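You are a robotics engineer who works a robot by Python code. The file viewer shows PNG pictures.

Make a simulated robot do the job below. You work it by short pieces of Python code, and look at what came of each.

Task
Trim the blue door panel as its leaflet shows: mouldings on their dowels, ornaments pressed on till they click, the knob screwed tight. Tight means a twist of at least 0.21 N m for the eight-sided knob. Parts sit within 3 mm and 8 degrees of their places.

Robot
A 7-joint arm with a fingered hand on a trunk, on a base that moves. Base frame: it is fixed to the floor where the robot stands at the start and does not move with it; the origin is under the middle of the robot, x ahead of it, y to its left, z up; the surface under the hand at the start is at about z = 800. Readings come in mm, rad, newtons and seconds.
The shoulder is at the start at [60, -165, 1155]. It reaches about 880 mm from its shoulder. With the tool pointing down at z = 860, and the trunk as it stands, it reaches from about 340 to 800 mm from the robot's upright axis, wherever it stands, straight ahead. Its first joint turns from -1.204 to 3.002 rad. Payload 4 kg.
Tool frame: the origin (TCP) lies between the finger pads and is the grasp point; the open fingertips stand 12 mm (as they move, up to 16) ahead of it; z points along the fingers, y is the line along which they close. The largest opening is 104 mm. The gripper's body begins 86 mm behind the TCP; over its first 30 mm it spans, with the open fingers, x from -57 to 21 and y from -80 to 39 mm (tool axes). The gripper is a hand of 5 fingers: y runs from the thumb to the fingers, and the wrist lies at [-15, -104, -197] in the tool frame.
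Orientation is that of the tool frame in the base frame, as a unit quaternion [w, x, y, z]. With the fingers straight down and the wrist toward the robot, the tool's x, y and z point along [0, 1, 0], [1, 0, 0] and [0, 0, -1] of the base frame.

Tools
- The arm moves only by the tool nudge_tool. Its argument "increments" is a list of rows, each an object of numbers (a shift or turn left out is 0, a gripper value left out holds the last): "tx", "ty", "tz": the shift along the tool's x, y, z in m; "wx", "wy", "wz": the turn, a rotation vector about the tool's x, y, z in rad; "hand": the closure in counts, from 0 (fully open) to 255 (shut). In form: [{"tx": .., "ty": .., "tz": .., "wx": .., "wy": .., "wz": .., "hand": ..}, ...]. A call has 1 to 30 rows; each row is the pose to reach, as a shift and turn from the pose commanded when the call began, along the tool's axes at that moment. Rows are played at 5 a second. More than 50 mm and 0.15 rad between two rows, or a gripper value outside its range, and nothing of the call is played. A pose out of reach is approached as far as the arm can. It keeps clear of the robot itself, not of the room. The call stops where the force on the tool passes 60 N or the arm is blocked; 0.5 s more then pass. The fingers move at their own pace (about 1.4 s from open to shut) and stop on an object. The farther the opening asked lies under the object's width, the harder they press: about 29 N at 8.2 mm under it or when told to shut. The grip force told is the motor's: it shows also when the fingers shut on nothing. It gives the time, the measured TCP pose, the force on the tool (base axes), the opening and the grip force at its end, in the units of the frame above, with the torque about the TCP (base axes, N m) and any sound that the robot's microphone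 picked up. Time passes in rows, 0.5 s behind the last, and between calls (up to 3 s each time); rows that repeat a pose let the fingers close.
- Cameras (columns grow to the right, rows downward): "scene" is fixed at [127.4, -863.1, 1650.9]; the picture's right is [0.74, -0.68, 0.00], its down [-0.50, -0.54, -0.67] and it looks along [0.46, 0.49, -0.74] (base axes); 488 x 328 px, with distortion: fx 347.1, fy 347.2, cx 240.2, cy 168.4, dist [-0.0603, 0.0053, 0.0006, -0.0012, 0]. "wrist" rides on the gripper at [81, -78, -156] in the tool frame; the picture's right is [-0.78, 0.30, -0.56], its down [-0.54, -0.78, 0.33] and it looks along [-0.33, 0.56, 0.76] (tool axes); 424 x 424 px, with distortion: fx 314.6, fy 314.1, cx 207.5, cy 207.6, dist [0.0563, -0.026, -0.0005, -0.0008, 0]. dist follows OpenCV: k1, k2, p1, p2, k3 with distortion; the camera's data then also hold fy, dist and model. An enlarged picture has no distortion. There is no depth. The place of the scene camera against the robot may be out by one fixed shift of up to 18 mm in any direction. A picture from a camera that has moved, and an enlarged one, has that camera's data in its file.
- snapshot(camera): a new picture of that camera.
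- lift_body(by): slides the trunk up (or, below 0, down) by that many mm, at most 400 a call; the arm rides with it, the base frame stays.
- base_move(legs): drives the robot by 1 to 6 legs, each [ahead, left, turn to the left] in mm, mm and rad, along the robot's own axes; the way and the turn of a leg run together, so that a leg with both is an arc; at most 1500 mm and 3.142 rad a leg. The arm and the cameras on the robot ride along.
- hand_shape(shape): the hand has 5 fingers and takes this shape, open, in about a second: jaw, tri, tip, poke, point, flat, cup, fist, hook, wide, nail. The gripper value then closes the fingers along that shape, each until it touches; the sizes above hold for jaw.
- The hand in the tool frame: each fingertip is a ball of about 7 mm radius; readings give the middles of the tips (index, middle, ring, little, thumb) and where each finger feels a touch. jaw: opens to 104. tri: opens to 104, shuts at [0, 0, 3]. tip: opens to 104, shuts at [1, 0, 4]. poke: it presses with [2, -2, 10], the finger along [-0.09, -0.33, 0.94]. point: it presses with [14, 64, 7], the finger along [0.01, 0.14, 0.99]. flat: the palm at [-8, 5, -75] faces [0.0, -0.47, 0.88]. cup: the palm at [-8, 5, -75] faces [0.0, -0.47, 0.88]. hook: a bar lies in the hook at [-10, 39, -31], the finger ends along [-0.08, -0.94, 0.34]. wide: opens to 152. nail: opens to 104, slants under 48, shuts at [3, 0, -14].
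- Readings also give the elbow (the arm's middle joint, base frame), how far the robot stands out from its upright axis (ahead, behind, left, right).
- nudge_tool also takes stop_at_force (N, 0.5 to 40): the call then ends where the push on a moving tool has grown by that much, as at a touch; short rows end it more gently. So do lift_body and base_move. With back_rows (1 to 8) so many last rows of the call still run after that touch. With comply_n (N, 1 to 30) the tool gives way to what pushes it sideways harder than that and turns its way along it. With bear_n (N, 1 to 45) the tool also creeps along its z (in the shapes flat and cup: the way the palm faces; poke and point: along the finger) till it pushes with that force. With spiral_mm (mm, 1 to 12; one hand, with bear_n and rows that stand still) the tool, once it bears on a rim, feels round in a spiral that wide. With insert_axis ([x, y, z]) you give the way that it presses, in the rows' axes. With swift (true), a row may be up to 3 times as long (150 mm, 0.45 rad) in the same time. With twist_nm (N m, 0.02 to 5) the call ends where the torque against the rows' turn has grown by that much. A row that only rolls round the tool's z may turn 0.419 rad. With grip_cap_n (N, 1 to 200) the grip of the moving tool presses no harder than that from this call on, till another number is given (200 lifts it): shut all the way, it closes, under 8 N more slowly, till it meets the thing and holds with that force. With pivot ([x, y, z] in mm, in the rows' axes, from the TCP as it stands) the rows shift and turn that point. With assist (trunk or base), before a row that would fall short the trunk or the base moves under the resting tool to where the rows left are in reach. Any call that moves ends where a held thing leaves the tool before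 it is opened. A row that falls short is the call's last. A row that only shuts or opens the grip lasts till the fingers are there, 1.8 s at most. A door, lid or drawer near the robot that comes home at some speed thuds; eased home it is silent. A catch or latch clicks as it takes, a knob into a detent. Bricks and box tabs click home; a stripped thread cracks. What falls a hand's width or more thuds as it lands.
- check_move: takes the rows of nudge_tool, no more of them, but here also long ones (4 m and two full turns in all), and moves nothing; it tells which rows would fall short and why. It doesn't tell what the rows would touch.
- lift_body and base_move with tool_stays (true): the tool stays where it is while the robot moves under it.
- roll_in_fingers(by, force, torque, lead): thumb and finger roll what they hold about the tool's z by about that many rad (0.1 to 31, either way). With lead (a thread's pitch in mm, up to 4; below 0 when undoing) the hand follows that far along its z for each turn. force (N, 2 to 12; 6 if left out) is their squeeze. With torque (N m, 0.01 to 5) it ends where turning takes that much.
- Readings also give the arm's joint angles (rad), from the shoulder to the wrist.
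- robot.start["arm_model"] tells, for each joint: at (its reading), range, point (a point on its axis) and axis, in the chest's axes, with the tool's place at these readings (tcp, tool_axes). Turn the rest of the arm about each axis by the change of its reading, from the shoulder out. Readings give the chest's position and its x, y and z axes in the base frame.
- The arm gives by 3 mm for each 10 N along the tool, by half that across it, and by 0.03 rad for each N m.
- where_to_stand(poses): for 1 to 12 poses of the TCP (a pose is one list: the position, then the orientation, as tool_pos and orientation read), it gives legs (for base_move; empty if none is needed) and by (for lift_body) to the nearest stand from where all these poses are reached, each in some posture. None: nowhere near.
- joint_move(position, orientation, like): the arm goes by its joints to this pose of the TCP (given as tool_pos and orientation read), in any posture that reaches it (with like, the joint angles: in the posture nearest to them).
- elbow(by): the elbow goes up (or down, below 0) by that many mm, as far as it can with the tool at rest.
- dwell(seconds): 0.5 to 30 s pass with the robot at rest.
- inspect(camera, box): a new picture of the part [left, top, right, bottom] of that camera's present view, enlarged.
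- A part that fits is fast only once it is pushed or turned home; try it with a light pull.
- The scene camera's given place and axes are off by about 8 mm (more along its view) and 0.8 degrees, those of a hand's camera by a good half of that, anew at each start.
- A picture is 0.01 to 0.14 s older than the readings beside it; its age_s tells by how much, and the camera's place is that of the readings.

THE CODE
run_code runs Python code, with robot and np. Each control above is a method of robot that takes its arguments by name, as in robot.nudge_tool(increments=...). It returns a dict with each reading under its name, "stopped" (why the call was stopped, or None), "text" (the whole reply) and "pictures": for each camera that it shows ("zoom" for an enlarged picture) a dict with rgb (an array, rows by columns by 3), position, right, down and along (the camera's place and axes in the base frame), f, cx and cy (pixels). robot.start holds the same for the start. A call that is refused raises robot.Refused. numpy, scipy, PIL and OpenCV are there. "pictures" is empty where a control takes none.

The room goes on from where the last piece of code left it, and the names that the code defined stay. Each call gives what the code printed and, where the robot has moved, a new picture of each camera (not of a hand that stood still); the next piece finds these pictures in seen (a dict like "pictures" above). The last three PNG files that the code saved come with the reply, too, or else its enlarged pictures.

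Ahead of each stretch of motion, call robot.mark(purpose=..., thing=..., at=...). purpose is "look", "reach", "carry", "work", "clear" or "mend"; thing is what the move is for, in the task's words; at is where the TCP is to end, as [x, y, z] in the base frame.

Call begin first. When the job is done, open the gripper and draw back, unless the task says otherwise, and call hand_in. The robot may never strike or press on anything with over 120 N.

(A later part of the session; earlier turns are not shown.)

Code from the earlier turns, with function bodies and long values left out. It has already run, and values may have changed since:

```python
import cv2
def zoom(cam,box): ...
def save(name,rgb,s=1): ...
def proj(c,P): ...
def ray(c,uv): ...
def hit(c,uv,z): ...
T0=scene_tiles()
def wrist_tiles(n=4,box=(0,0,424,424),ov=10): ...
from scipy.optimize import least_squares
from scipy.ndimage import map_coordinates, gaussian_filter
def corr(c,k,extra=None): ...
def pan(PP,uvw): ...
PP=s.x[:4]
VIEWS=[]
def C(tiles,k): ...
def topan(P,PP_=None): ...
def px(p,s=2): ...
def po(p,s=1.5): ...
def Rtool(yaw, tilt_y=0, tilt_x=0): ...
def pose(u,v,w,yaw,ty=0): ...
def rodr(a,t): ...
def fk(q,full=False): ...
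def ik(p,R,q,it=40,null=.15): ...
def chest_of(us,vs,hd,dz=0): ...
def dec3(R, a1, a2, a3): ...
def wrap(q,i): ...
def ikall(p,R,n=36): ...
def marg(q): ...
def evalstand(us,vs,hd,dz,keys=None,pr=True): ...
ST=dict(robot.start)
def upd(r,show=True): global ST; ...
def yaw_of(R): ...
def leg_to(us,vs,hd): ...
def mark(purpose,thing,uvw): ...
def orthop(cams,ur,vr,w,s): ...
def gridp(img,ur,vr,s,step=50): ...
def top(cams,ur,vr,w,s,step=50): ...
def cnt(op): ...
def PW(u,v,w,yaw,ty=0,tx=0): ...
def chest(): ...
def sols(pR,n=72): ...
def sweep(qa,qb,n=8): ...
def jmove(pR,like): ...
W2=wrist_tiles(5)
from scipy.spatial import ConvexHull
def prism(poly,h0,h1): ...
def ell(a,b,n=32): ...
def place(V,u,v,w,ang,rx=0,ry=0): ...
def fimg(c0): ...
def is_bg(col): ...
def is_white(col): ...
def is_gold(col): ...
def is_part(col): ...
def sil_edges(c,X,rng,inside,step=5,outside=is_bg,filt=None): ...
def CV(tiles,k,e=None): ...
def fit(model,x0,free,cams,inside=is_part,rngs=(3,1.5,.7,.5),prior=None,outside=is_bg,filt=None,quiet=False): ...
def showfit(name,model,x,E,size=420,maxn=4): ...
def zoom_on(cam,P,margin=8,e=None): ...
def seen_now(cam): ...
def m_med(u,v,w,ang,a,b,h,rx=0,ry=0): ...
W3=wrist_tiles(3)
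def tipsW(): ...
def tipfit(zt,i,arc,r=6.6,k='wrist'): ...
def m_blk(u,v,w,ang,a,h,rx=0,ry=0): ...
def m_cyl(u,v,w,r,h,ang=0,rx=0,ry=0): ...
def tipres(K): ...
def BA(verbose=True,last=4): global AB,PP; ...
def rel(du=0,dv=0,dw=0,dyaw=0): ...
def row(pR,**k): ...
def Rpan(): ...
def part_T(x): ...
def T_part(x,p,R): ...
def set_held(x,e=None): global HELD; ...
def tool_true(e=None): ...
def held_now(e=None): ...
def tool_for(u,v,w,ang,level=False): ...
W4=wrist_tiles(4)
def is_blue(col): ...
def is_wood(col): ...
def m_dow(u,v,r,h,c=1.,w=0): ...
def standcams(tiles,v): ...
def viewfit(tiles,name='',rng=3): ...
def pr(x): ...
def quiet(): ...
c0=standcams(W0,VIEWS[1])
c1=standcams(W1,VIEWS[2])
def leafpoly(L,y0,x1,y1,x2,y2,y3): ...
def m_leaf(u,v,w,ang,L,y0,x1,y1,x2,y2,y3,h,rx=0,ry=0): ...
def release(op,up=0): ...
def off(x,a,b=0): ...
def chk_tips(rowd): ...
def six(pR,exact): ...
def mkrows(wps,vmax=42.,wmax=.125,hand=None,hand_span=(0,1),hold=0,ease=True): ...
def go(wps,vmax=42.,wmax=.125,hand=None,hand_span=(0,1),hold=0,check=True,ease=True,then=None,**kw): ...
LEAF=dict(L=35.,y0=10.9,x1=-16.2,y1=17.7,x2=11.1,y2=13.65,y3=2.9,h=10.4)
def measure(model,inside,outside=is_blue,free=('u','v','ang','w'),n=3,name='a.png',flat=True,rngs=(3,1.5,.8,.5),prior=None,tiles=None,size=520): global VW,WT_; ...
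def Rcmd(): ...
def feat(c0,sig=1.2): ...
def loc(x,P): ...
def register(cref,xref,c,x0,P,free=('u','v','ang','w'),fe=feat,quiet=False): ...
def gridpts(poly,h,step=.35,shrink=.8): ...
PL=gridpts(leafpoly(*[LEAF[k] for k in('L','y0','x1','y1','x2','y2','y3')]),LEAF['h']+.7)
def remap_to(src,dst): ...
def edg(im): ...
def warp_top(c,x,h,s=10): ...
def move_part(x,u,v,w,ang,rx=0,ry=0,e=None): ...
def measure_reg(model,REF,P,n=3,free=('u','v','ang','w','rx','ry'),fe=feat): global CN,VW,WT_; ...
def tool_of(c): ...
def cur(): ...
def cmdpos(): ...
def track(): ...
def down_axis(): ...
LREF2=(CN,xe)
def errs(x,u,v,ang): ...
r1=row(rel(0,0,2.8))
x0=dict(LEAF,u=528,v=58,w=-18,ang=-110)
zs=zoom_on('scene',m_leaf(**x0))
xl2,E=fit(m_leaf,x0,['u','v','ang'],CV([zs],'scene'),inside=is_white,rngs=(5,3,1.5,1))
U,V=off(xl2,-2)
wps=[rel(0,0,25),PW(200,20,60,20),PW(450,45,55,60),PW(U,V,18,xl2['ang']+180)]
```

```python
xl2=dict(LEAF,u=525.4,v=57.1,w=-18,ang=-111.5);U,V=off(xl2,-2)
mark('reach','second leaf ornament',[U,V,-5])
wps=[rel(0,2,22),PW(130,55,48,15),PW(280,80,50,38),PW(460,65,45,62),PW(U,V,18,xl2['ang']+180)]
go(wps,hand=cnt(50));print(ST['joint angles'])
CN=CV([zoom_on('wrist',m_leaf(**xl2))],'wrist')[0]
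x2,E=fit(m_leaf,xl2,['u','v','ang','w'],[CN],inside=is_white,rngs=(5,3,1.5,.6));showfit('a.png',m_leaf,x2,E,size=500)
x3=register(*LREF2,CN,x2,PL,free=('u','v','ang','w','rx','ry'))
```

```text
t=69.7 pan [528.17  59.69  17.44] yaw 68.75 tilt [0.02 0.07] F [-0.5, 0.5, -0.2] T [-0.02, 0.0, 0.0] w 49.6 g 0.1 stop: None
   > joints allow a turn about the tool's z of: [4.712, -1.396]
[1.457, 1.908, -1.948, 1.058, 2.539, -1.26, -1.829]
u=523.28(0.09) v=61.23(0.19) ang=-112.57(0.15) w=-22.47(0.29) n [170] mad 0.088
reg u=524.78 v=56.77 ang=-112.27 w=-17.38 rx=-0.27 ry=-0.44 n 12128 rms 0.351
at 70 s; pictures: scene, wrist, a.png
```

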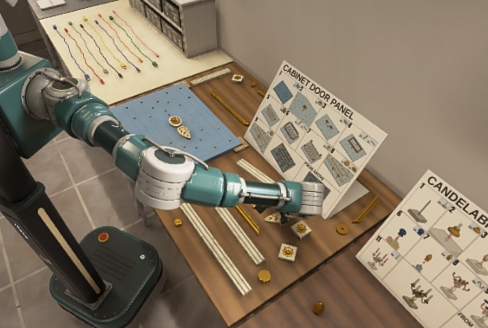

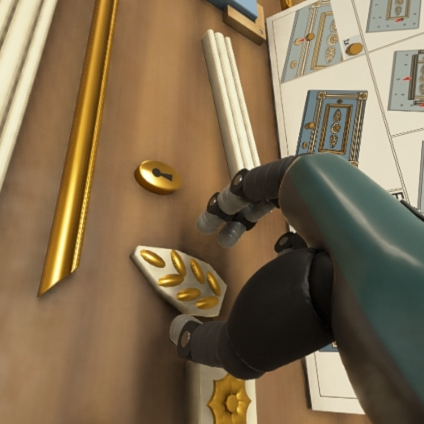

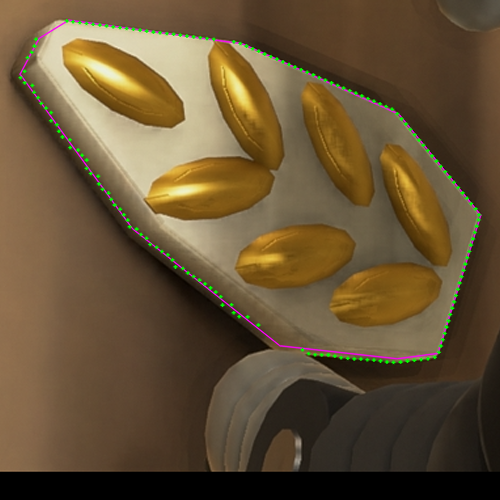

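```python
def fmask(c0):
    if 'fm' not in c0:
        a=cv2.GaussianBlur(c0['rgb'],(0,0),1.5).astype(float)+3;s_=a.sum(2);rb=(a[...,0]-a[...,2])/s_;gr=(a[...,1]-a[...,0])/s_;bg=(a[...,2]-a[...,1])/s_
        m=((np.abs(rb)<.04)&(a.max(2)<200))|((gr>.015)&(bg<.002))|((a.max(2)<60)&(rb<.1)&(rb>-.04))
        k=max(3,int(c0['f']/200)|1);c0['fm']=cv2.dilate(cv2.morphologyEx(m.astype(np.uint8),cv2.MORPH_OPEN,np.ones((k,k))),np.ones((k+6,k+6)))
    return c0['fm']
def seg_edges(c,Sg,rng,step=5,gmin=.12,ok=None):
    F=fimg(c['src']);fm=fmask(c['src']);h,w=F.shape[1:];out=[]
    for i,(A,B) in enumerate(Sg):
        da,db=(A-c['position'])@c['along'],(B-c['position'])@c['along']
        if min(da,db)<10: continue
        a,b=proj(c,A),proj(c,B);d=b-a;L=np.linalg.norm(d)
        if L<2.5: continue
        t=d/L;n=np.array([t[1],-t[0]]);k=max(1,int(L/step))
        for al in (np.arange(k)+.5)/k:
            p=a+al*d;pm=c['f']*((1-al)/da+al/db);R=max(2.,rng*pm);m=3
            if min(p)<R+m+2 or p[0]>w-R-m-3 or p[1]>h-R-m-3: continue
            if L>30 and min(al,1-al)*L<.6*pm: continue
            ss=np.arange(-R-m,R+m+.01,.25);pts=p+ss[:,None,None]*n+np.array([-1,0,1])[None,:,None]*t
            pr_=np.stack([map_coordinates(F[ch],[pts[...,1],pts[...,0]],order=1).mean(1) for ch in range(3)],1)
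            g=np.linalg.norm(np.gradient(np.sqrt(pr_+8),axis=0),axis=1)*4;gg=g*(1-.35*np.abs(ss)/R);mi=m*4
            pk=[j for j in range(mi,len(ss)-mi) if g[j]>gmin and g[j]>=g[j-1] and g[j]>g[j+1] and (ok is None or ok(i,pr_[j-mi],pr_[j+mi]))]
            if not pk: continue
            b_=max(pk,key=lambda j:gg[j]);q=p+n*ss[b_]
            if fm[int(q[1]),int(q[0])]: continue
            lo,hi=b_-7,b_+8;ww=np.linalg.norm(np.gradient(pr_,axis=0),axis=1)[lo:hi];ww=np.clip(ww-.5*ww.max(),0,None)
            out.append((i,p+n*(ss[lo:hi]@ww/ww.sum()),pm))
    return out
def fit2(segs,x0,free,cams,rngs=(2,1,.5,.4),prior=None,quiet=False,ok=None,step=5):
    x=dict(x0)
    for rng in rngs:
        E=[]
        for c in cams:
            es=seg_edges(c,segs(x,c),rng,ok=ok,step=step)
            if len(es): E.append((c,np.array([e[0] for e in es]),np.array([e[1] for e in es]),np.array([e[2] for e in es]),dict(x)))
        if not E: print('no edges');return x,E
        def f(y):
            xx=dict(x);xx.update(zip(free,y));r=[]
            for c,I,Q,pm,xv in E:
                Sg=segs(xx,c,xv);a=proj(c,Sg[I,0]);d=proj(c,Sg[I,1])-a;d/=np.linalg.norm(d,axis=1)[:,None];q=Q-a;r.append((q[:,0]*d[:,1]-q[:,1]*d[:,0])/pm)
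            r=np.concatenate(r);sc=max(.08,rng/4);r=np.sign(r)*sc*np.sqrt(np.log1p((r/sc)**2))
            return np.r_[r,[(xx[k]-x0[k])*.15/(prior[k] if prior and k in prior else 20) for k in free]]
        s=least_squares(f,[x[k] for k in free]);x.update(zip(free,map(float,s.x)))
    if not quiet:
        sd=np.sqrt(np.diag(np.linalg.inv(s.jac.T@s.jac)))*.15
        print(' '.join('%s=%.2f(%.2f)'%(k,x[k],d) for k,d in zip(free,sd)),'n',[len(e[1]) for e in E],'mad %.3f'%np.median(np.abs(s.fun)))
    return x,E
def show2(name,segs,x,E,size=480,maxn=3):
    ims=[]
    for c,I,Q,pm,_ in sorted(E,key=lambda e:-len(e[1]))[:maxn]:
        Sg=segs(x,c);uv=proj(c,Sg);h,w=c['rgb'].shape[:2];al=uv.reshape(-1,2);lo=np.clip(al.min(0)-25,0,[w,h]);hi=np.clip(al.max(0)+25,0,[w,h]);s=size/(hi-lo).max()
        im=cv2.warpAffine(c['rgb'],np.array([[s,0,-lo[0]*s],[0,s,-lo[1]*s]]),(size,size),flags=cv2.INTER_CUBIC)
        for a,b in np.clip((uv-lo)*s*16,-1e8,1e8).astype(int): cv2.line(im,tuple(map(int,a)),tuple(map(int,b)),(255,0,255),1,cv2.LINE_AA,4)
        for q in (Q-lo)*s: cv2.circle(im,(int(q[0]*16),int(q[1]*16)),18,(0,255,0),-1,cv2.LINE_AA,4)
        ims.append(im)
    save(name,np.hstack(ims))
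def ring(poly,h): P=np.c_[np.asarray(poly,float),np.full(len(poly),h)];return np.stack([P,np.roll(P,-1,0)],1)
def s_leaf(x,c,xv=None): return loc(x,ring(leafpoly(*[x[k] for k in('L','y0','x1','y1','x2','y2','y3')]),x['h']))
xa,Ea=fit2(s_leaf,LREF2[1],['u','v','ang','L','y0','x1','y1','x2','y2','y3'],[LREF2[0]],rngs=(1,.6,.4))
LEAF2={k:xa[k] for k in LEAF}
xb,Eb=fit2(s_leaf,dict(x3,rx=0,ry=0,**LEAF2),['u','v','ang','w'],[CN],rngs=(1.5,1,.6,.4))
show2('a.png',s_leaf,xa,Ea);show2('b.png',s_leaf,xb,Eb)
```

```text
u=72.49(9.09) v=-0.32(0.07) ang=0.43(0.06) L=35.34(9.09) y0=10.92(0.08) x1=-15.95(9.09) y1=17.91(0.04) x2=11.23(9.10) y2=13.90(0.12) y3=2.86(8.33) n [135] mad 0.040
u=524.15(0.04) v=58.59(0.10) ang=-111.67(0.07) w=-19.62(0.15) n [163] mad 0.046
at 70 s; pictures: a.png, b.png
```

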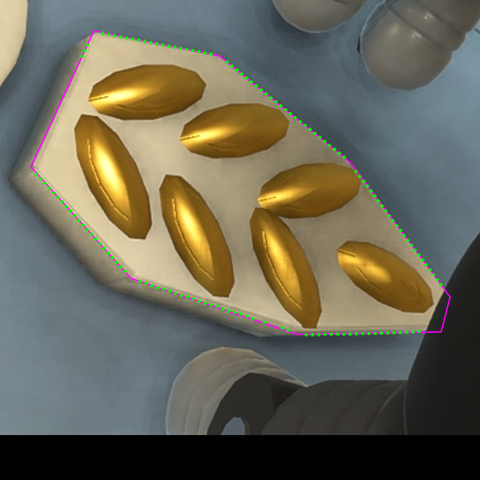

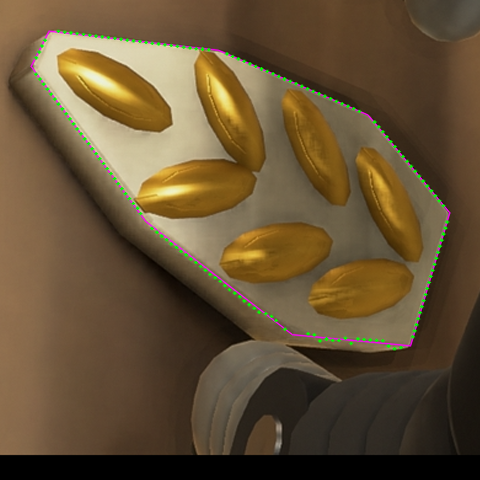

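```python
xr2,E=fit2(s_leaf,dict(xb,w=-18.8),['u','v','ang'],[CN],rngs=(1.5,1,.6,.4));LREF3=(CN,xr2)
def descend(U,V,wt,Y,clear=12.7,ty=0):
    w0=topan(cur()[0])[2]
    return go([PW(U,V,max(wt+clear+6,w0-8),Y,ty),PW(U,V,wt+clear,Y,ty)],vmax=6,check=False,stop_at_force=3)
def shut(op,cap): return upd(robot.nudge_tool(increments=[dict(hand=cnt(op)),dict(hand=cnt(op))],grip_cap_n=cap))
U,V=off(xr2,-2);descend(U,V,xr2['w'],xr2['ang']+180)
CN=CV([zoom_on('wrist',m_leaf(**xr2))],'wrist')[0];x3=register(*LREF3,CN,xr2,PL);set_held(x3)
if abs(HELD[0][2]-12.5)<1.6 and abs(HELD[0][1])<2.5:
    shut(14,14)
    CN=CV([zoom_on('wrist',m_leaf(**xr2))],'wrist')[0];x4=register(*LREF3,CN,held_now(),PL,free=('u','v','ang','w','rx','ry'));set_held(x4)
quiet()
```

```text
u=524.42(0.03) v=58.13(0.05) ang=-111.83(0.06) n [161] mad 0.086
t=71.9 pan [524.81  60.2   -4.22] yaw 68.12 tilt [-0.1  -0.02] F [0.9, -0.6, 0.0] T [0.02, 0.01, -0.02] w 49.6 g 0.1 stop: None
   > joints allow a turn about the tool's z of: [4.712, -1.396]
reg u=523.55 v=58.37 ang=-111.87 w=-18.07 n 12526 rms 0.144
in hand [ 2.2   0.49 13.84] [-0.02 -0.1   0.  ]
t=73.4 pan [524.82  60.13  -4.37] yaw 68.12 tilt [-0.07 -0.03] F [-0.5, -0.8, -0.2] T [0.01, -0.02, -0.01] w 24.9 g 14.1 stop: None
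   > mean force: [0.11, 0.15, -0.12]
   > touch: [[8.7, 13.1, 4.2], [-9.0, 15.2, 3.7], -, -, [-0.2, -17.5, 2.5]]
   > joints allow a turn about the tool's z of: [4.712, -1.396]
reg u=524.98 v=58.73 ang=-112.66 w=-17.41 rx=-0.17 ry=-0.57 n 11955 rms 0.548
in hand [ 1.25 -0.67 13.04] [-0.2  -0.64 -0.78]
at 73 s; pictures: scene, wrist, n.png
```

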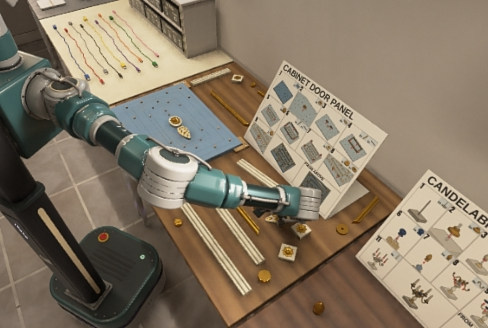

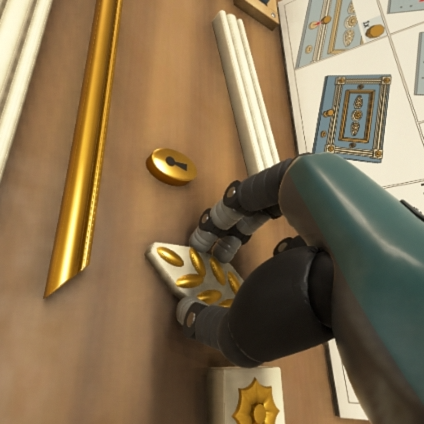

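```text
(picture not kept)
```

```python
W5=wrist_tiles(5)
z=zoom('wrist',[305,68,403,166]);save('a.png',z['rgb'],2)
z=zoom('wrist',[136,130,208,202]);Zesc=z;save('b.png',z['rgb'],1.3)
a=warp_top(*LREF3,11);b=warp_top(CN,x4,11);save('c.png',np.vstack([b,np.dstack([edg(a),edg(b),edg(b)])]))
```

```text
at 73 s; pictures: a.png, b.png, c.png
```

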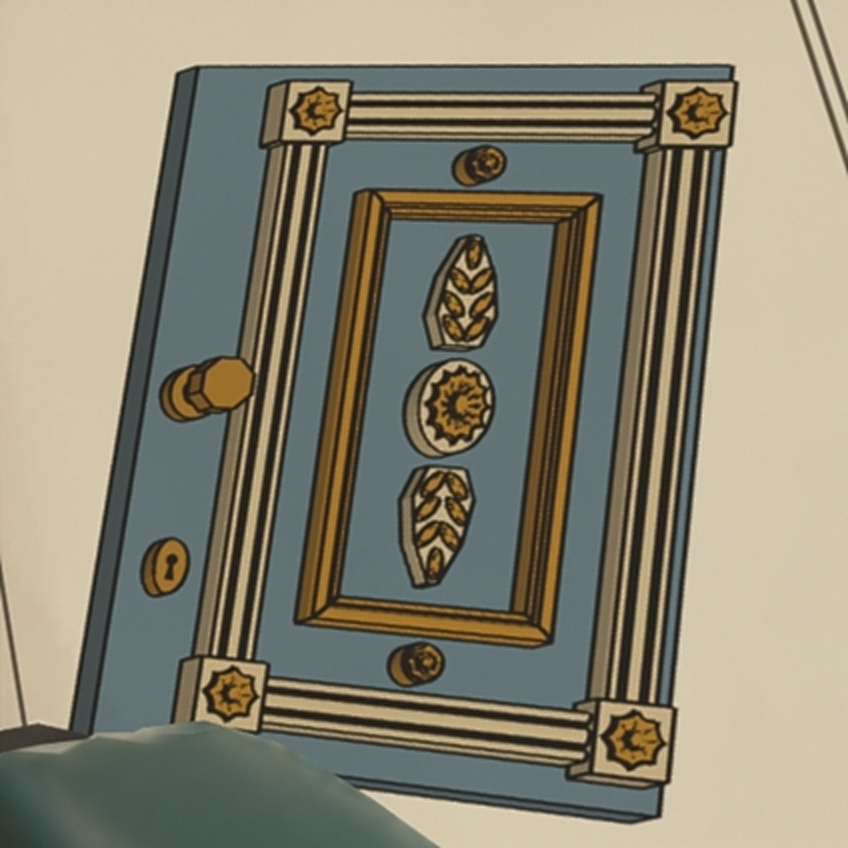

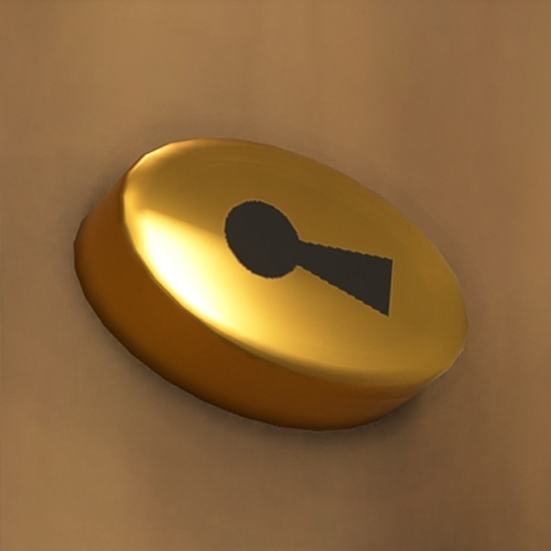

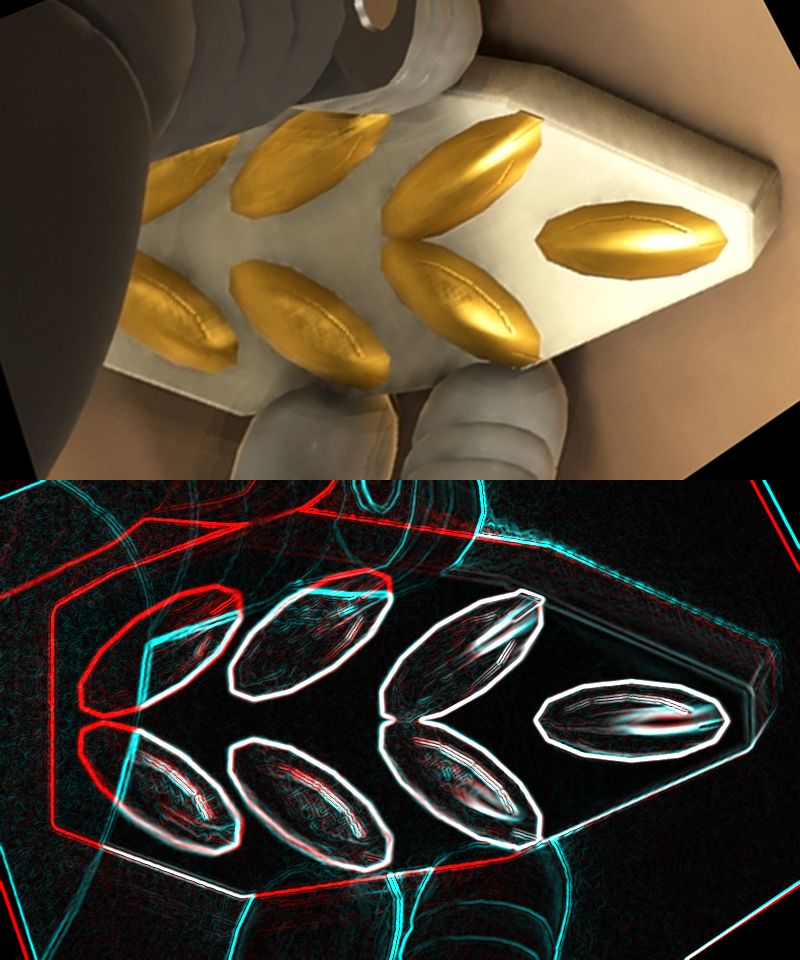

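```python
mark('carry','second leaf ornament',[-71,0,12])
wps=[rel(0,0,28),PW(440,70,52,55),PW(260,85,52,30),PW(80,62,50,10),tool_for(-66,6,30,180,True),tool_for(-72.1,0,12,180)]
go(wps);print(ST['joint angles'])
xb=measure_reg(m_leaf,LREF3,PL);quiet()
```

```text
t=78.2 pan [-72.99   1.55  22.76] yaw 0.68 tilt [-0.67 -0.5 ] F [0.9, 0.7, 0.1] T [0.02, 0.01, 0.03] w 24.9 g 14.0 stop: None
   > touch: [[8.3, 13.0, 4.2], [-9.0, 15.8, 4.6], -, -, [-0.5, -17.2, 2.9]]
   > joints allow a turn about the tool's z of: [1.047, -4.712]
[0.958, 0.768, -1.285, 2.22, 0.496, -1.866, 1.737]
view 361 mad 0.034 [ 0.124  1.185 -0.156  0.212  0.18   2.753]
reg u=-72.25 v=-0.05 ang=179.80 w=8.57 rx=0.93 ry=0.52 n 10508 rms 0.343
in hand [ 0.02 -0.55 13.97] [ 0.51 -0.08 -0.77]
at 78 s; pictures: scene, wrist, n.png
```

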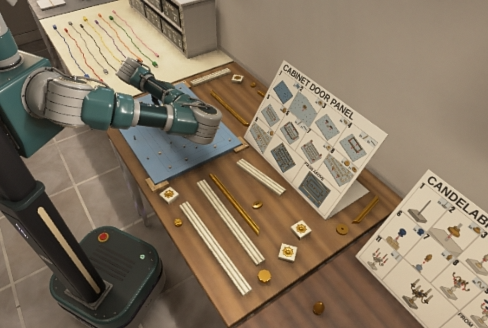

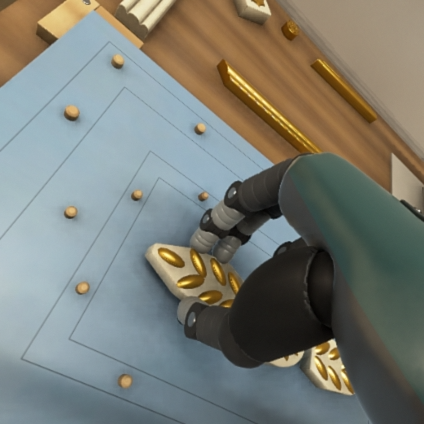

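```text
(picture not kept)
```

```python
xe_,E=fit2(s_leaf,dict(xb),['u','v','ang'],[CN],rngs=(1,.6,.4));show2('a.png',s_leaf,xe_,E)
if np.hypot(xe_['u']-xb['u'],xe_['v']-xb['v'])<.6:
    mark('work','second leaf ornament',[-72,0,12])
    go([move_part(xb,-72.1,0,6.6,180),move_part(xb,-72.1,0,-6,180)],vmax=2,check=False,ease=False,stop_at_force=12)
    xb=measure_reg(m_leaf,LREF3,PL)
```

```text
u=-72.09(0.05) v=-0.04(0.03) ang=179.69(0.10) n [95] mad 0.053
t=80.2 pan [-71.55   0.59  12.13] yaw 0.67 tilt [0.1  0.67] F [1.0, -0.1, 7.1] T [-0.01, -0.05, 0.04] w 23.8 g 14.5 stop: None
   > touch: [[8.5, 13.1, 4.4], [-9.4, 15.5, 3.5], -, -, [0.3, -17.4, 3.1]]
   > joints allow a turn about the tool's z of: [1.047, -4.712]
view 356 mad 0.023 [-0.256  0.278  0.033  0.062  0.367  1.13 ]
reg u=-71.86 v=0.11 ang=178.48 w=-0.89 rx=0.22 ry=0.33 n 10452 rms 0.207
in hand [ 0.26 -0.38 12.77] [ 0.92  0.48 -2.13]
at 80 s; pictures: scene, wrist, a.png
```

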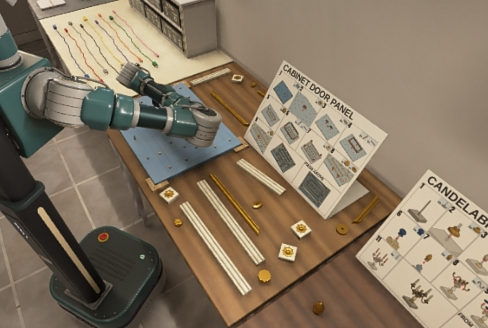

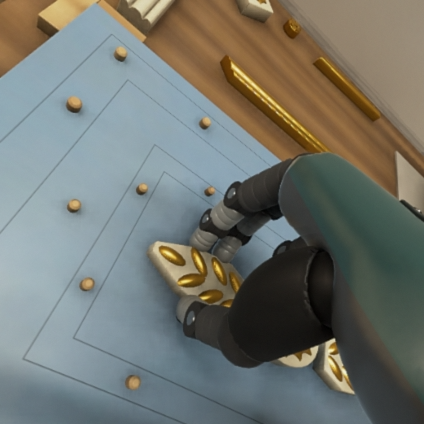

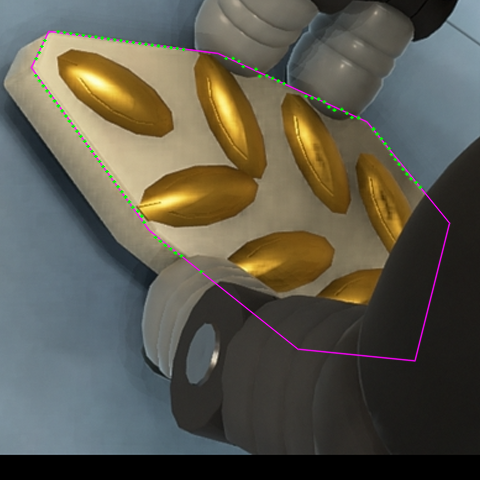

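```python
release(42)
rows=mkrows([rel(0,0,12),rel(1.5,0,17)],vmax=12);rows[-1]['hand']=255.
upd(robot.nudge_tool(increments=rows+[dict(rows[-1])]*2,grip_cap_n=14))
go([rel(0,0,-26)],vmax=3.5,check=False,ease=False,stop_at_force=35);print(ST['fingertips'])
WT_=wrist_tiles(3);VW=viewfit(WT_);CN=CV([zoom_on('wrist',m_leaf(**xb),e=VW['e'])],'wrist',VW['e'])[0]
xc=register(*LREF3,CN,xb,PL,free=('u','v','ang','w','rx','ry'));quiet()
```

```text
t=82.5 pan [-71.39   0.91  12.49] yaw 0.68 tilt [0.12 0.58] F [-0.5, -0.1, 0.0] T [-0.03, 0.03, 0.01] w 41.0 g 0.1 stop: None
   > mean force: [0.18, 0.07, 0.5]
   > joints allow a turn about the tool's z of: [1.047, -4.712]
t=84.0 pan [-69.93   0.33  25.99] yaw 0.71 tilt [0.2  0.59] F [-1.0, 0.5, -1.0] T [0.0, 0.02, -0.01] w 9.6 g 0.0 stop: None
   > mean force: [0.04, -0.12, 0.33]
   > joints allow a turn about the tool's z of: [1.047, -4.712]
t=86.3 pan [-72.5    0.23  22.  ] yaw 0.83 tilt [0.48 0.74] F [1.1, 0.4, 4.8] T [0.02, -0.05, -0.03] w 0.2 g 13.9 stop: stopped in row 8: the force on the tool changed by as much as was asked; the commanded pose now lies on the row's line, as far along as the tool got
   > joints allow a turn about the tool's z of: [1.047, -4.712]
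   > stopped in row 8: the force on the tool changed by as much as was asked; the commanded pose now lies on the row's line, as far along as the tool got
[[9.2, 0.5, 3.1], [-8.1, 2.4, 3.2], [-25.4, -5.1, -65.3], [-37.2, -6.4, -69.7], [0.2, -3.2, 0.9]]
view 362 mad 0.024 [-0.    -0.046 -0.181  0.835  1.043  0.553]
reg u=-72.85 v=-0.05 ang=180.33 w=0.39 rx=-0.49 ry=-1.15 n 5970 rms 0.902
at 86 s; pictures: scene, wrist, n.png
```

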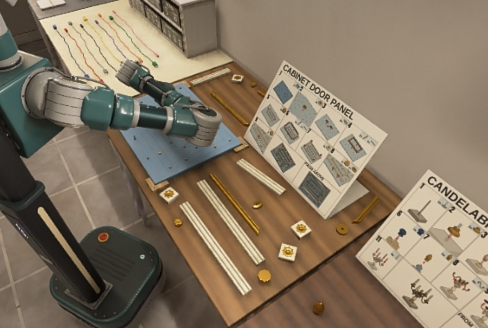

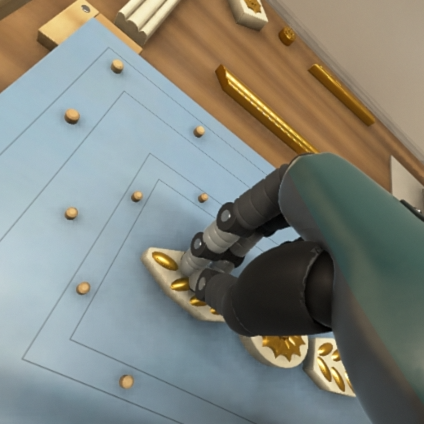

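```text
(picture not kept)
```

```python
def crop(cams,P,size=420,mm=40):
    best=None
    for c in cams:
        uv=proj(c,P);h,w=c['rgb'].shape[:2];m=min(uv[0],uv[1],w-uv[0],h-uv[1])
        if (P-c['position'])@c['along']>0 and (best is None or m>best[0]): best=(m,c,uv)
    m,c,uv=best;f2=size/mm*np.linalg.norm(P-c['position']);al=(P-c['position']);al/=np.linalg.norm(al);rt=np.cross(al,[0,0,1.]);rt/=np.linalg.norm(rt);dn=np.cross(al,rt)
    vc=dict(position=c['position'],right=rt,down=dn,along=al,f=f2,cx=size/2,cy=size/2)
    G=np.stack(np.meshgrid(np.arange(size),np.arange(size)),-1).astype(float);X=c['position']+ray(vc,G)*100;out=np.zeros((size,size,3),np.uint8);bm=np.zeros((size,size))
    for c in cams:
        uv=proj(c,X).astype(np.float32);h,w=c['rgb'].shape[:2];m=np.minimum(np.minimum(uv[...,0],w-1-uv[...,0]),np.minimum(uv[...,1],h-1-uv[...,1]));k=m>bm
        if k.any(): out[k]=cv2.remap(c['rgb'],uv[...,0],uv[...,1],cv2.INTER_CUBIC)[k];bm[k]=m[k]
    vc['rgb']=out;return vc
c4=standcams(W4,VIEWS[5]);c5=CV(W5,'wrist');c3=CV(W3,'wrist');c2=standcams(W2,VIEWS[4])
ims=[crop(c0,pan(PP,[140,213,-10])),crop(c1,pan(PP,[140,213,-10])),crop(c4,pan(PP,[-108,210,-10])),crop(c5,pan(PP,[528,-18,-10])),
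     crop(c0,pan(PP,[128,370,-10])),crop(c4,pan(PP,[2,372,-10])),crop(CV(T0,'scene'),pan(PP,[140,213,-10])),crop(CV(WT_,'wrist',VW['e']),pan(PP,[-108,210,-10]))]
save('a.png',np.vstack([np.hstack([i['rgb'] for i in ims[:4]]),np.hstack([i['rgb'] for i in ims[4:]])]))
```

```text
at 86 s; pictures: a.png
```

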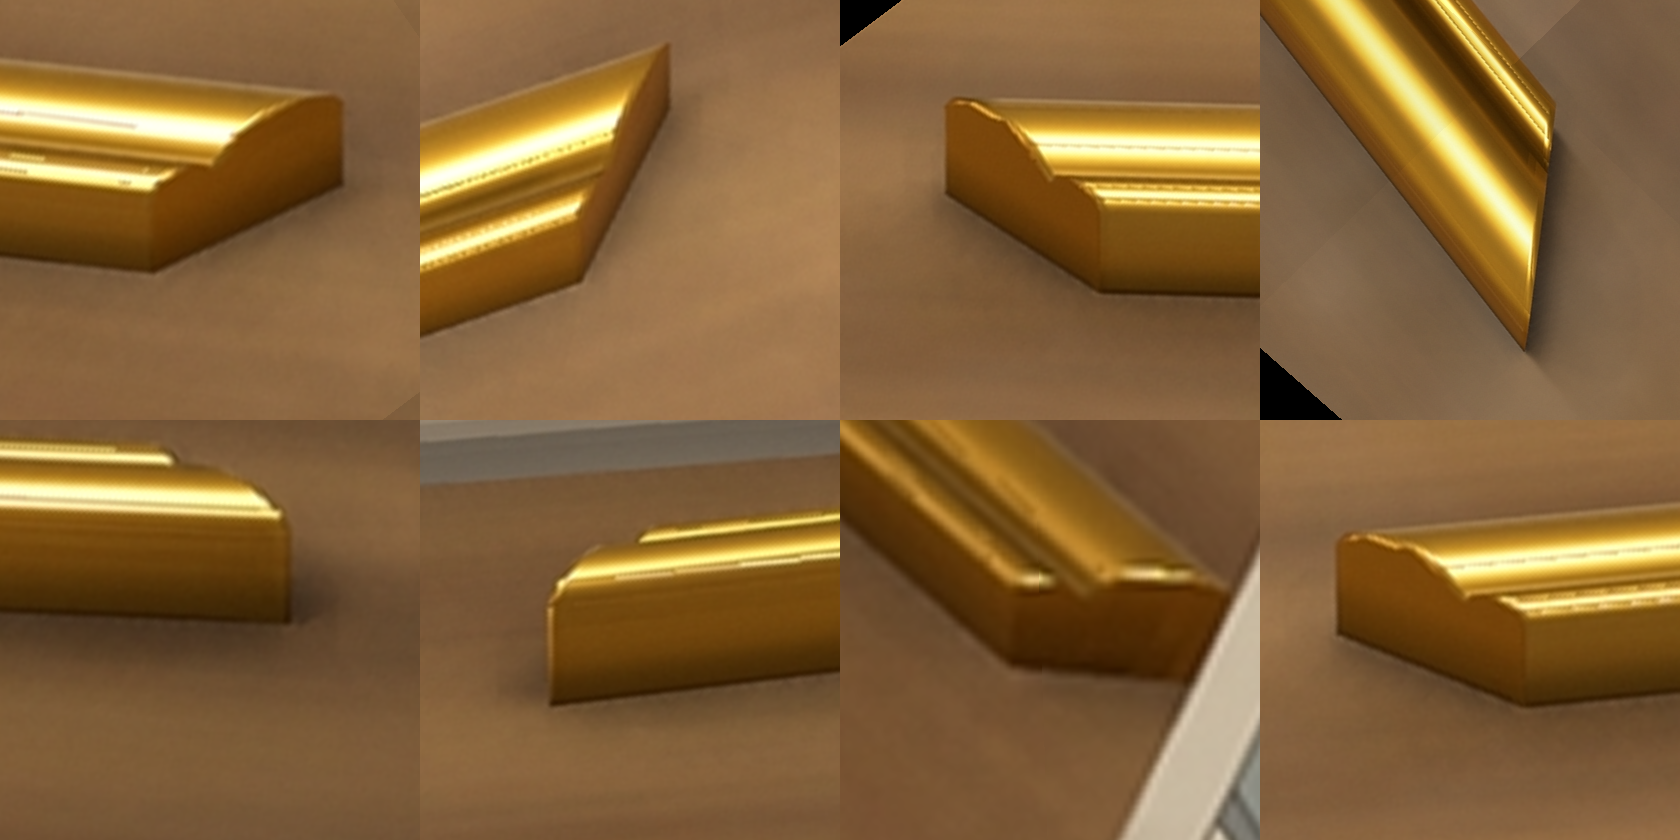

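```python
def gsec(W,h0,hb,hs):
    t=np.radians(np.arange(0,181,22.5));a=.32*W;b=.14*W
    return np.vstack([[(-W/2,0),(W/2,0)],np.c_[W/2-a+a*np.cos(t[:6]),h0+hb*np.sin(t[:6])],np.c_[-W/2+b+b*np.cos(t[4:]),h0+hs*np.sin(t[4:])]])
def m_gold(u,v,w,ang,Lc,W,h0,hb,hs,rx=0,ry=0):
    S=gsec(W,h0,hb,hs);return place(np.vstack([np.c_[s*(Lc+S[:,0]),S] for s in(-1,1)]),u,v,w,ang,rx,ry)
def is_gold2(col): r,g,b=col;return b/max(g,1)<.5 and r>30 and r>=g-3 or min(col[:2])>215 and col[2]<col[0]-10
def is_bg2(col):
    r,g,b=col;return (r>g>b and b/max(g,1)>.55 and (r-b)/max(r,1)>.2 and g/r<.86) or (b>r+3 and g>r)
cw=CV(WT_,'wrist',VW['e'])
xg,E=fit(m_gold,dict(u=16,v=214,w=-18,ang=1,Lc=127,W=14.2,h0=10,hb=3,hs=1.3),['u','v','w','ang','Lc','W','h0','hb','hs'],c0+c1+c2+c4+cw,inside=is_gold2,outside=is_bg2,rngs=(4,2,1,.6,.5),prior=dict(hs=.5,hb=1))
def showends(name,model,x,camsets,half,size=330,mm=45):
    X=model(**x);ims=[]
    for cs_,s_ in camsets:
        vc=crop(cs_,loc(x,np.array([s_*half,0,6.])),size,mm);uv=proj(vc,X);hv=ConvexHull(uv).vertices;im=vc['rgb']
        cv2.polylines(im,[(uv[hv]*16).astype(np.int32)],True,(255,0,255),1,cv2.LINE_AA,4);ims.append(im)
    save(name,np.hstack(ims))
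showends('a.png',m_gold,xg,[(c0,1),(c1,1),(c1,-1),(c4,-1),(c2,-1)],127)
GOLD={k:xg[k] for k in('W','h0','hb','hs')}
xgs,E=fit(m_gold,dict(u=66,v=372,w=xg['w'],ang=180,Lc=62,**GOLD),['u','v','ang','Lc'],c0+c1+c4+cw,inside=is_gold2,outside=is_bg2,rngs=(6,4,2,1,.6))
showends('b.png',m_gold,xgs,[(c0,-1),(c1,1),(c4,-1),(c4,1),(cw,1)],62)
```

```text
u=15.64(0.05) v=218.09(0.05) w=-18.19(0.04) ang=1.02(0.01) Lc=126.86(0.05) W=15.91(0.09) h0=9.56(0.23) hb=3.51(0.27) hs=1.30(1.00) n [18, 188, 103, 108, 109, 87, 11, 25, 82, 147, 21, 163, 65, 137, 92, 114, 5, 109, 36, 2, 23] mad 0.032
u=63.53(0.07) v=387.40(0.04) ang=184.56(0.06) Lc=61.77(0.07) n [16, 44, 22, 12, 11, 83, 54, 103] mad 0.080
at 86 s; pictures: a.png, b.png
```

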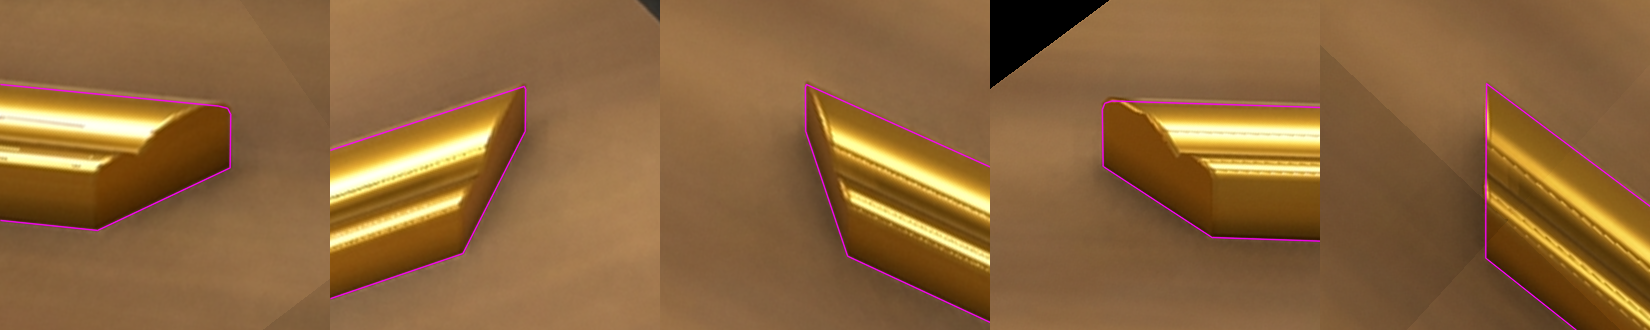

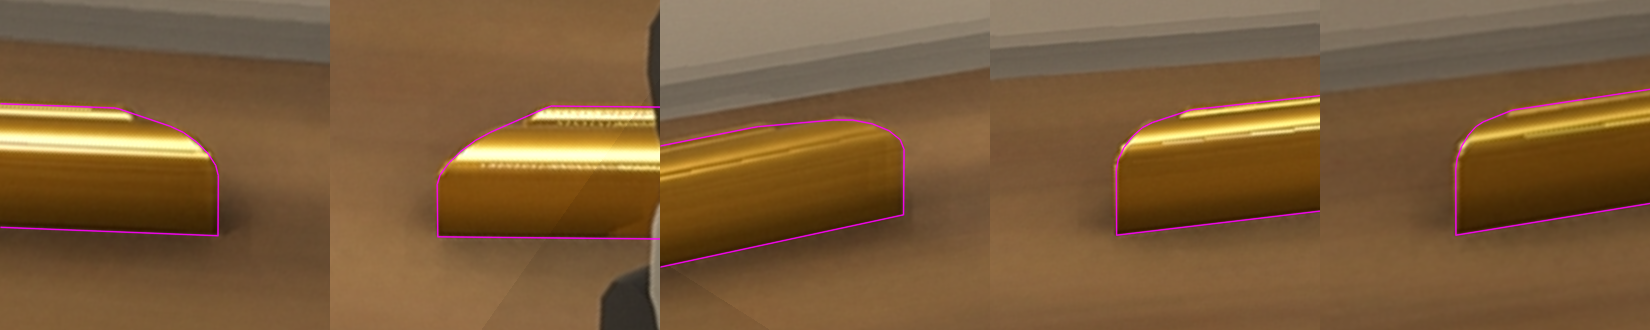

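```python
def wallimg(cams,v,ur=(-230,170),wr=(-10,170),s=1.5):
    U=np.arange(ur[0],ur[1],1/s);Wv=np.arange(wr[1],wr[0],-1/s);P=pan(PP,np.stack([np.repeat(U[None],len(Wv),0),np.full((len(Wv),len(U)),float(v)),np.repeat(Wv[:,None],len(U),1)],-1))
    out=np.full(P.shape[:2],np.nan);best=np.zeros(P.shape[:2])
    for c in cams:
        c0_=c['src']
        if 'hp' not in c0_:
            a=c0_['rgb'].astype(float);g=np.log(a.mean(2)+5);k=c0_['f']/300;hp=gaussian_filter(g,.7*k)-gaussian_filter(g,4*k)
            bad=np.abs(hp)>.012;bad|=a.mean(2)<70;bad=cv2.dilate(bad.astype(np.uint8),np.ones((int(10*k),int(10*k))))>0;hp[bad]=np.nan;c0_['hp']=hp.astype(np.float32)
        uv=proj(c,P).astype(np.float32);h,w=c['rgb'].shape[:2];m=np.minimum(np.minimum(uv[...,0],w-1-uv[...,0]),np.minimum(uv[...,1],h-1-uv[...,1]))-10;k=(m>best)&((P-c['position'])@c['along']>0)
        if k.any(): out[k]=cv2.remap(c0_['hp'],uv[...,0],uv[...,1],cv2.INTER_LINEAR)[k];best[k]=m[k]
    return out
sets=dict(c1=c1,c2=c2,c3=c3,c4=c4,cw=cw)
import itertools
for v in range(405,490,7):
    I={k:wallimg(c,v) for k,c in sets.items()};o=[]
    for a,b in itertools.combinations(I,2):
        k=np.isfinite(I[a])&np.isfinite(I[b]);o.append(np.corrcoef(I[a][k],I[b][k])[0,1] if k.sum()>2000 else np.nan)
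    print(v,np.array(o).round(2))
I=[wallimg(c,435) for c in sets.values()];save('a.png',np.clip(np.nan_to_num(np.vstack(I))*20000+128,0,255).astype(np.uint8))
```

```text
405 [ 0.18 -0.1    nan -0.19  0.11   nan  0.09   nan   nan  0.5 ]
412 [ 0.3  -0.03   nan -0.19  0.27   nan  0.12   nan   nan  0.52]
419 [ 0.41  0.07   nan -0.07  0.43   nan  0.09   nan   nan  0.54]
426 [0.51 0.21  nan 0.13 0.53  nan 0.07  nan  nan 0.56]
433 [0.59 0.35  nan 0.25 0.6   nan 0.06  nan  nan 0.56]
440 [0.64 0.46  nan 0.29 0.61  nan 0.03  nan  nan 0.57]
447 [ 0.65  0.45   nan  0.22  0.59   nan -0.06   nan   nan  0.57]
454 [ 0.63  0.35   nan  0.05  0.54   nan -0.13   nan   nan  0.57]
461 [ 0.58  0.24   nan -0.18  0.49   nan -0.13   nan   nan  0.57]
468 [ 0.51  0.13   nan -0.28  0.37   nan -0.07   nan   nan  0.57]
475 [ 0.44  0.04   nan -0.27  0.28   nan -0.01   nan   nan  0.57]
482 [ 0.36 -0.02   nan -0.18  0.2    nan  0.01   nan   nan  0.56]
489 [ 0.28 -0.05   nan -0.03  0.19   nan  0.08   nan   nan  0.56]
at 86 s; pictures: a.png
```

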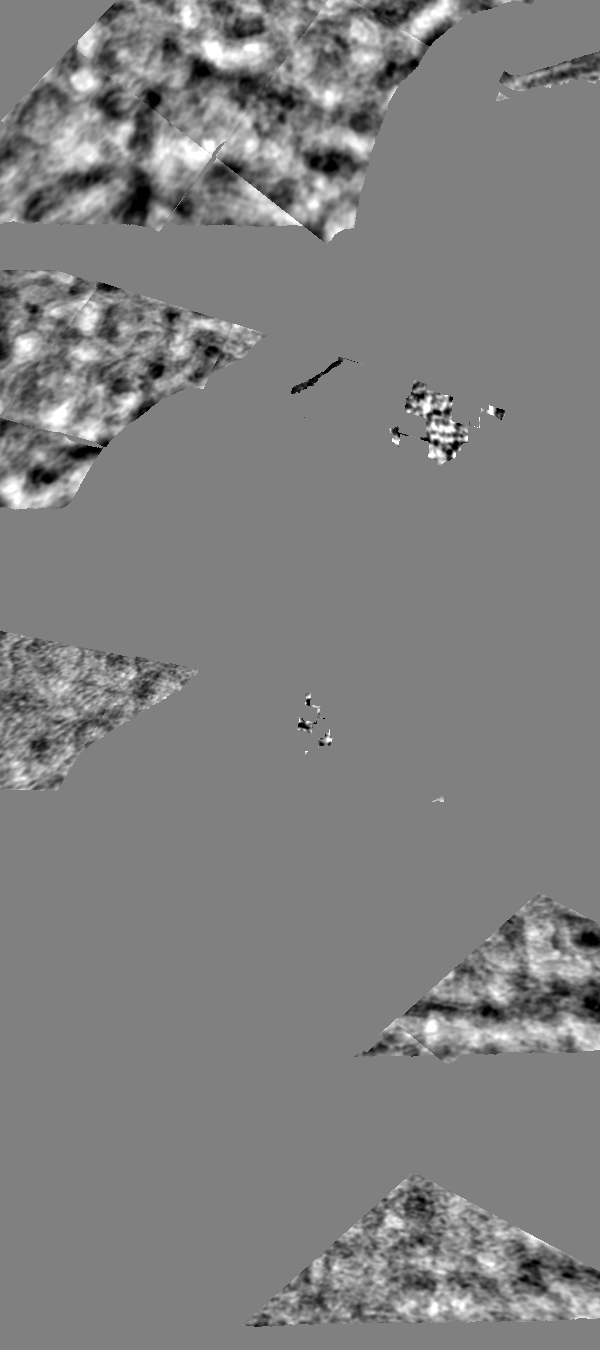

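```python
mark('reach','long gold moulding',[xg['u'],xg['v'],-5])
go([rel(0,3,16),PW(-35,110,45,1),PW(xg['u'],xg['v'],20,xg['ang'])],hand=cnt(34),hand_span=(.15,1));print(ST['fingertips'])
W6=wrist_tiles(4);c6=CV(W6,'wrist')
x2,E=fit(m_gold,xg,['u','v','w','ang'],c6,inside=is_gold2,outside=is_bg2,rngs=(4,2,1,.6))
p,R=cur();zs=zoom_on('scene',p+np.array([[0,70,10],[0,-70,10],[0,50,-110.]])@R.T);cz=corr(zs,'scene');im=cv2.resize(zs['rgb'],None,fx=2,fy=2,interpolation=cv2.INTER_CUBIC)
for y in(40,50,60):
    for xx,col in((-9,(255,0,0)),(8,(0,255,0))):
        a=proj(cz,p+np.array([[xx,y,10],[xx,y,-110.]])@R.T)*2;cv2.line(im,tuple(map(int,a[0])),tuple(map(int,a[1])),col,1)
save('a.png',im)
save('b.png',zoom('wrist',[185,120,335,270])['rgb'],2);Zf=zoom('wrist',[185,120,335,270])
```

```text
t=88.5 pan [ 18.62 218.7   20.26] yaw 0.91 tilt [-0.38 -0.19] F [-0.2, -0.8, -0.6] T [0.0, 0.01, -0.01] w 33.8 g 0.1 stop: None
   > joints allow a turn about the tool's z of: [2.443, -2.618]
[[8.7, 24.2, 4.2], [-9.0, 23.4, 4.3], [-25.6, -6.9, -55.3], [-35.4, -8.1, -62.2], [0.3, -24.8, 2.0]]
u=12.54(0.38) v=217.53(0.12) w=-14.64(0.30) ang=1.03(0.02) n [88, 115, 159, 21, 24, 8] mad 0.037
at 89 s; pictures: scene, wrist, a.png, b.png
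```

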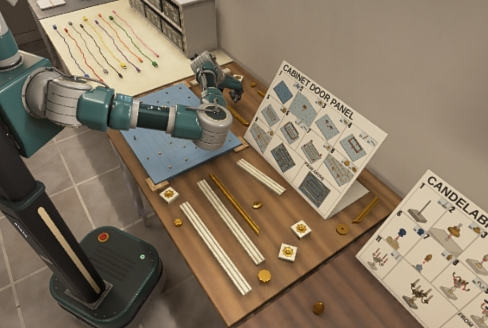

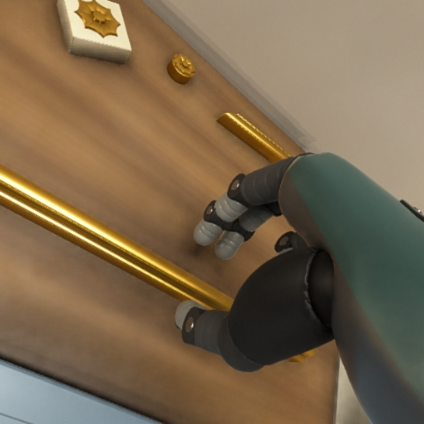

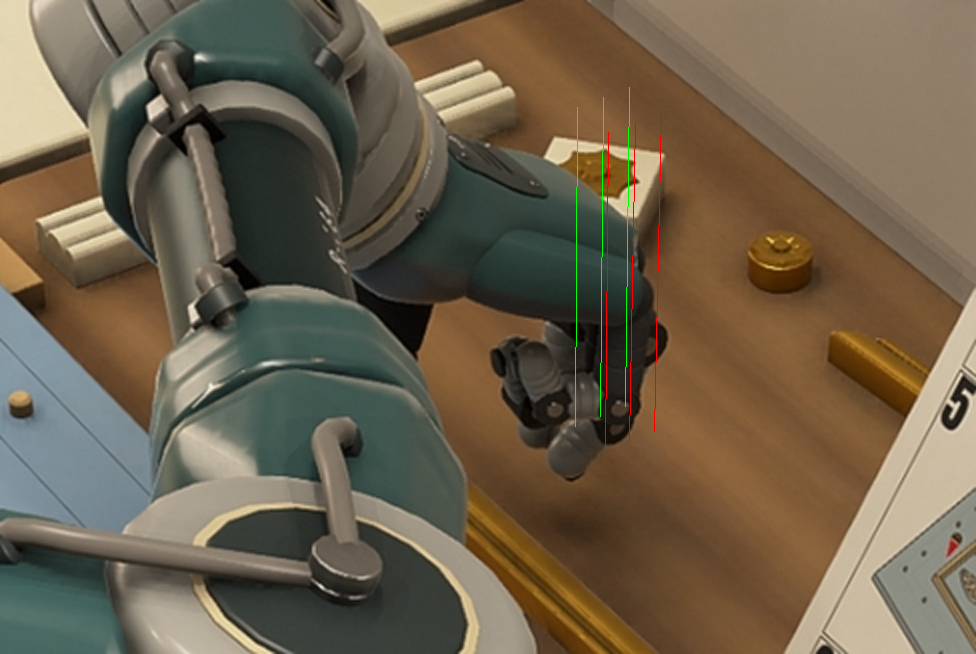

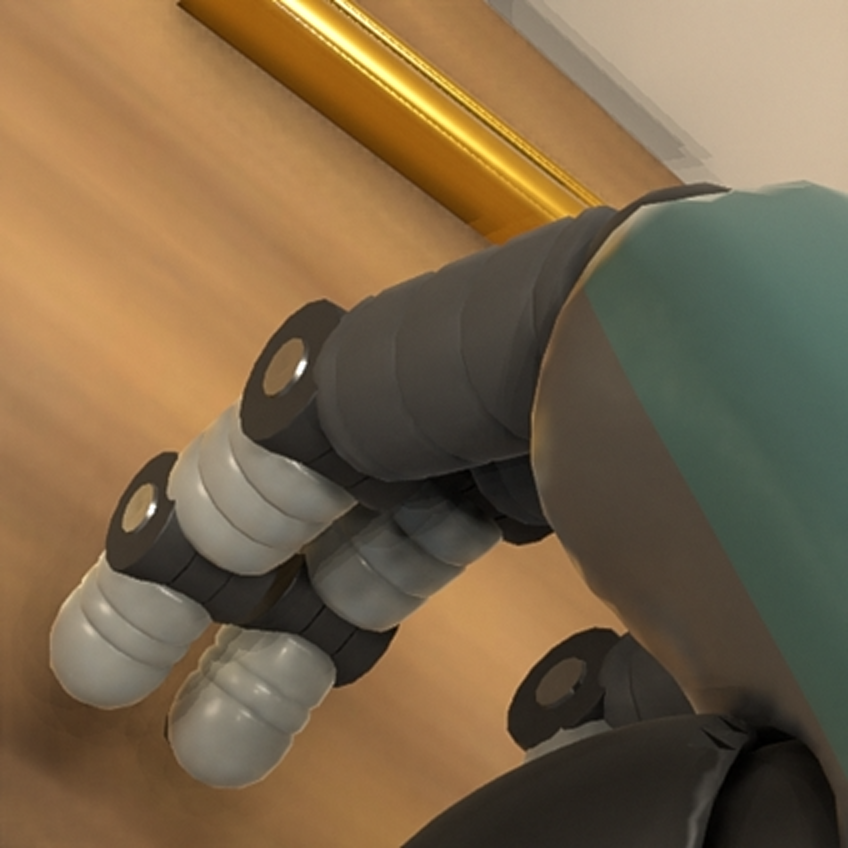

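```python
def to_tool(c0_,uv,xp):
    c=corr(c0_,'wrist');p,R=tool_of(c0_);o=R.T@(c['position']-p);d=R.T@ray(c,np.array(uv,float));return o+d*(xp-o[0])/d[0]
print('PIP',to_tool(Zf,px((286,367)),16.5),'DIP',to_tool(Zf,px((139,507)),16.5),'PIP top',to_tool(Zf,px((322,299)),16))
for nm,c,pp,dp in(('op61',W3[0],None,None),): pass
x2,E=fit(m_gold,dict(xg,w=-18.5),['v','ang'],c6,inside=is_gold2,outside=is_bg2,rngs=(3,2,1,.6))
z=zoom('wrist',[265,322,336,393]);cz=CV([z],'wrist')
x3,E=fit(m_gold,x2,['u'],cz,inside=is_gold2,outside=is_bg2,rngs=(3,2,1,.6));showfit('a.png',m_gold,x3,E)
print(topan(hit(corr(seen_now('wrist'),'wrist'),np.array([2.,190]),PP[2]-10)))
```

```text
PIP [ 16.5    43.943 -30.338] DIP [16.5   34.92  -8.278] PIP top [ 16.     52.982 -32.155]
v=218.89(0.04) ang=0.86(0.03) n [88, 116, 159, 22, 25, 6] mad 0.163
u=16.33(0.14) n [40] mad 0.074
[-96.132 213.566 -10.   ]
at 89 s; pictures: a.png
```

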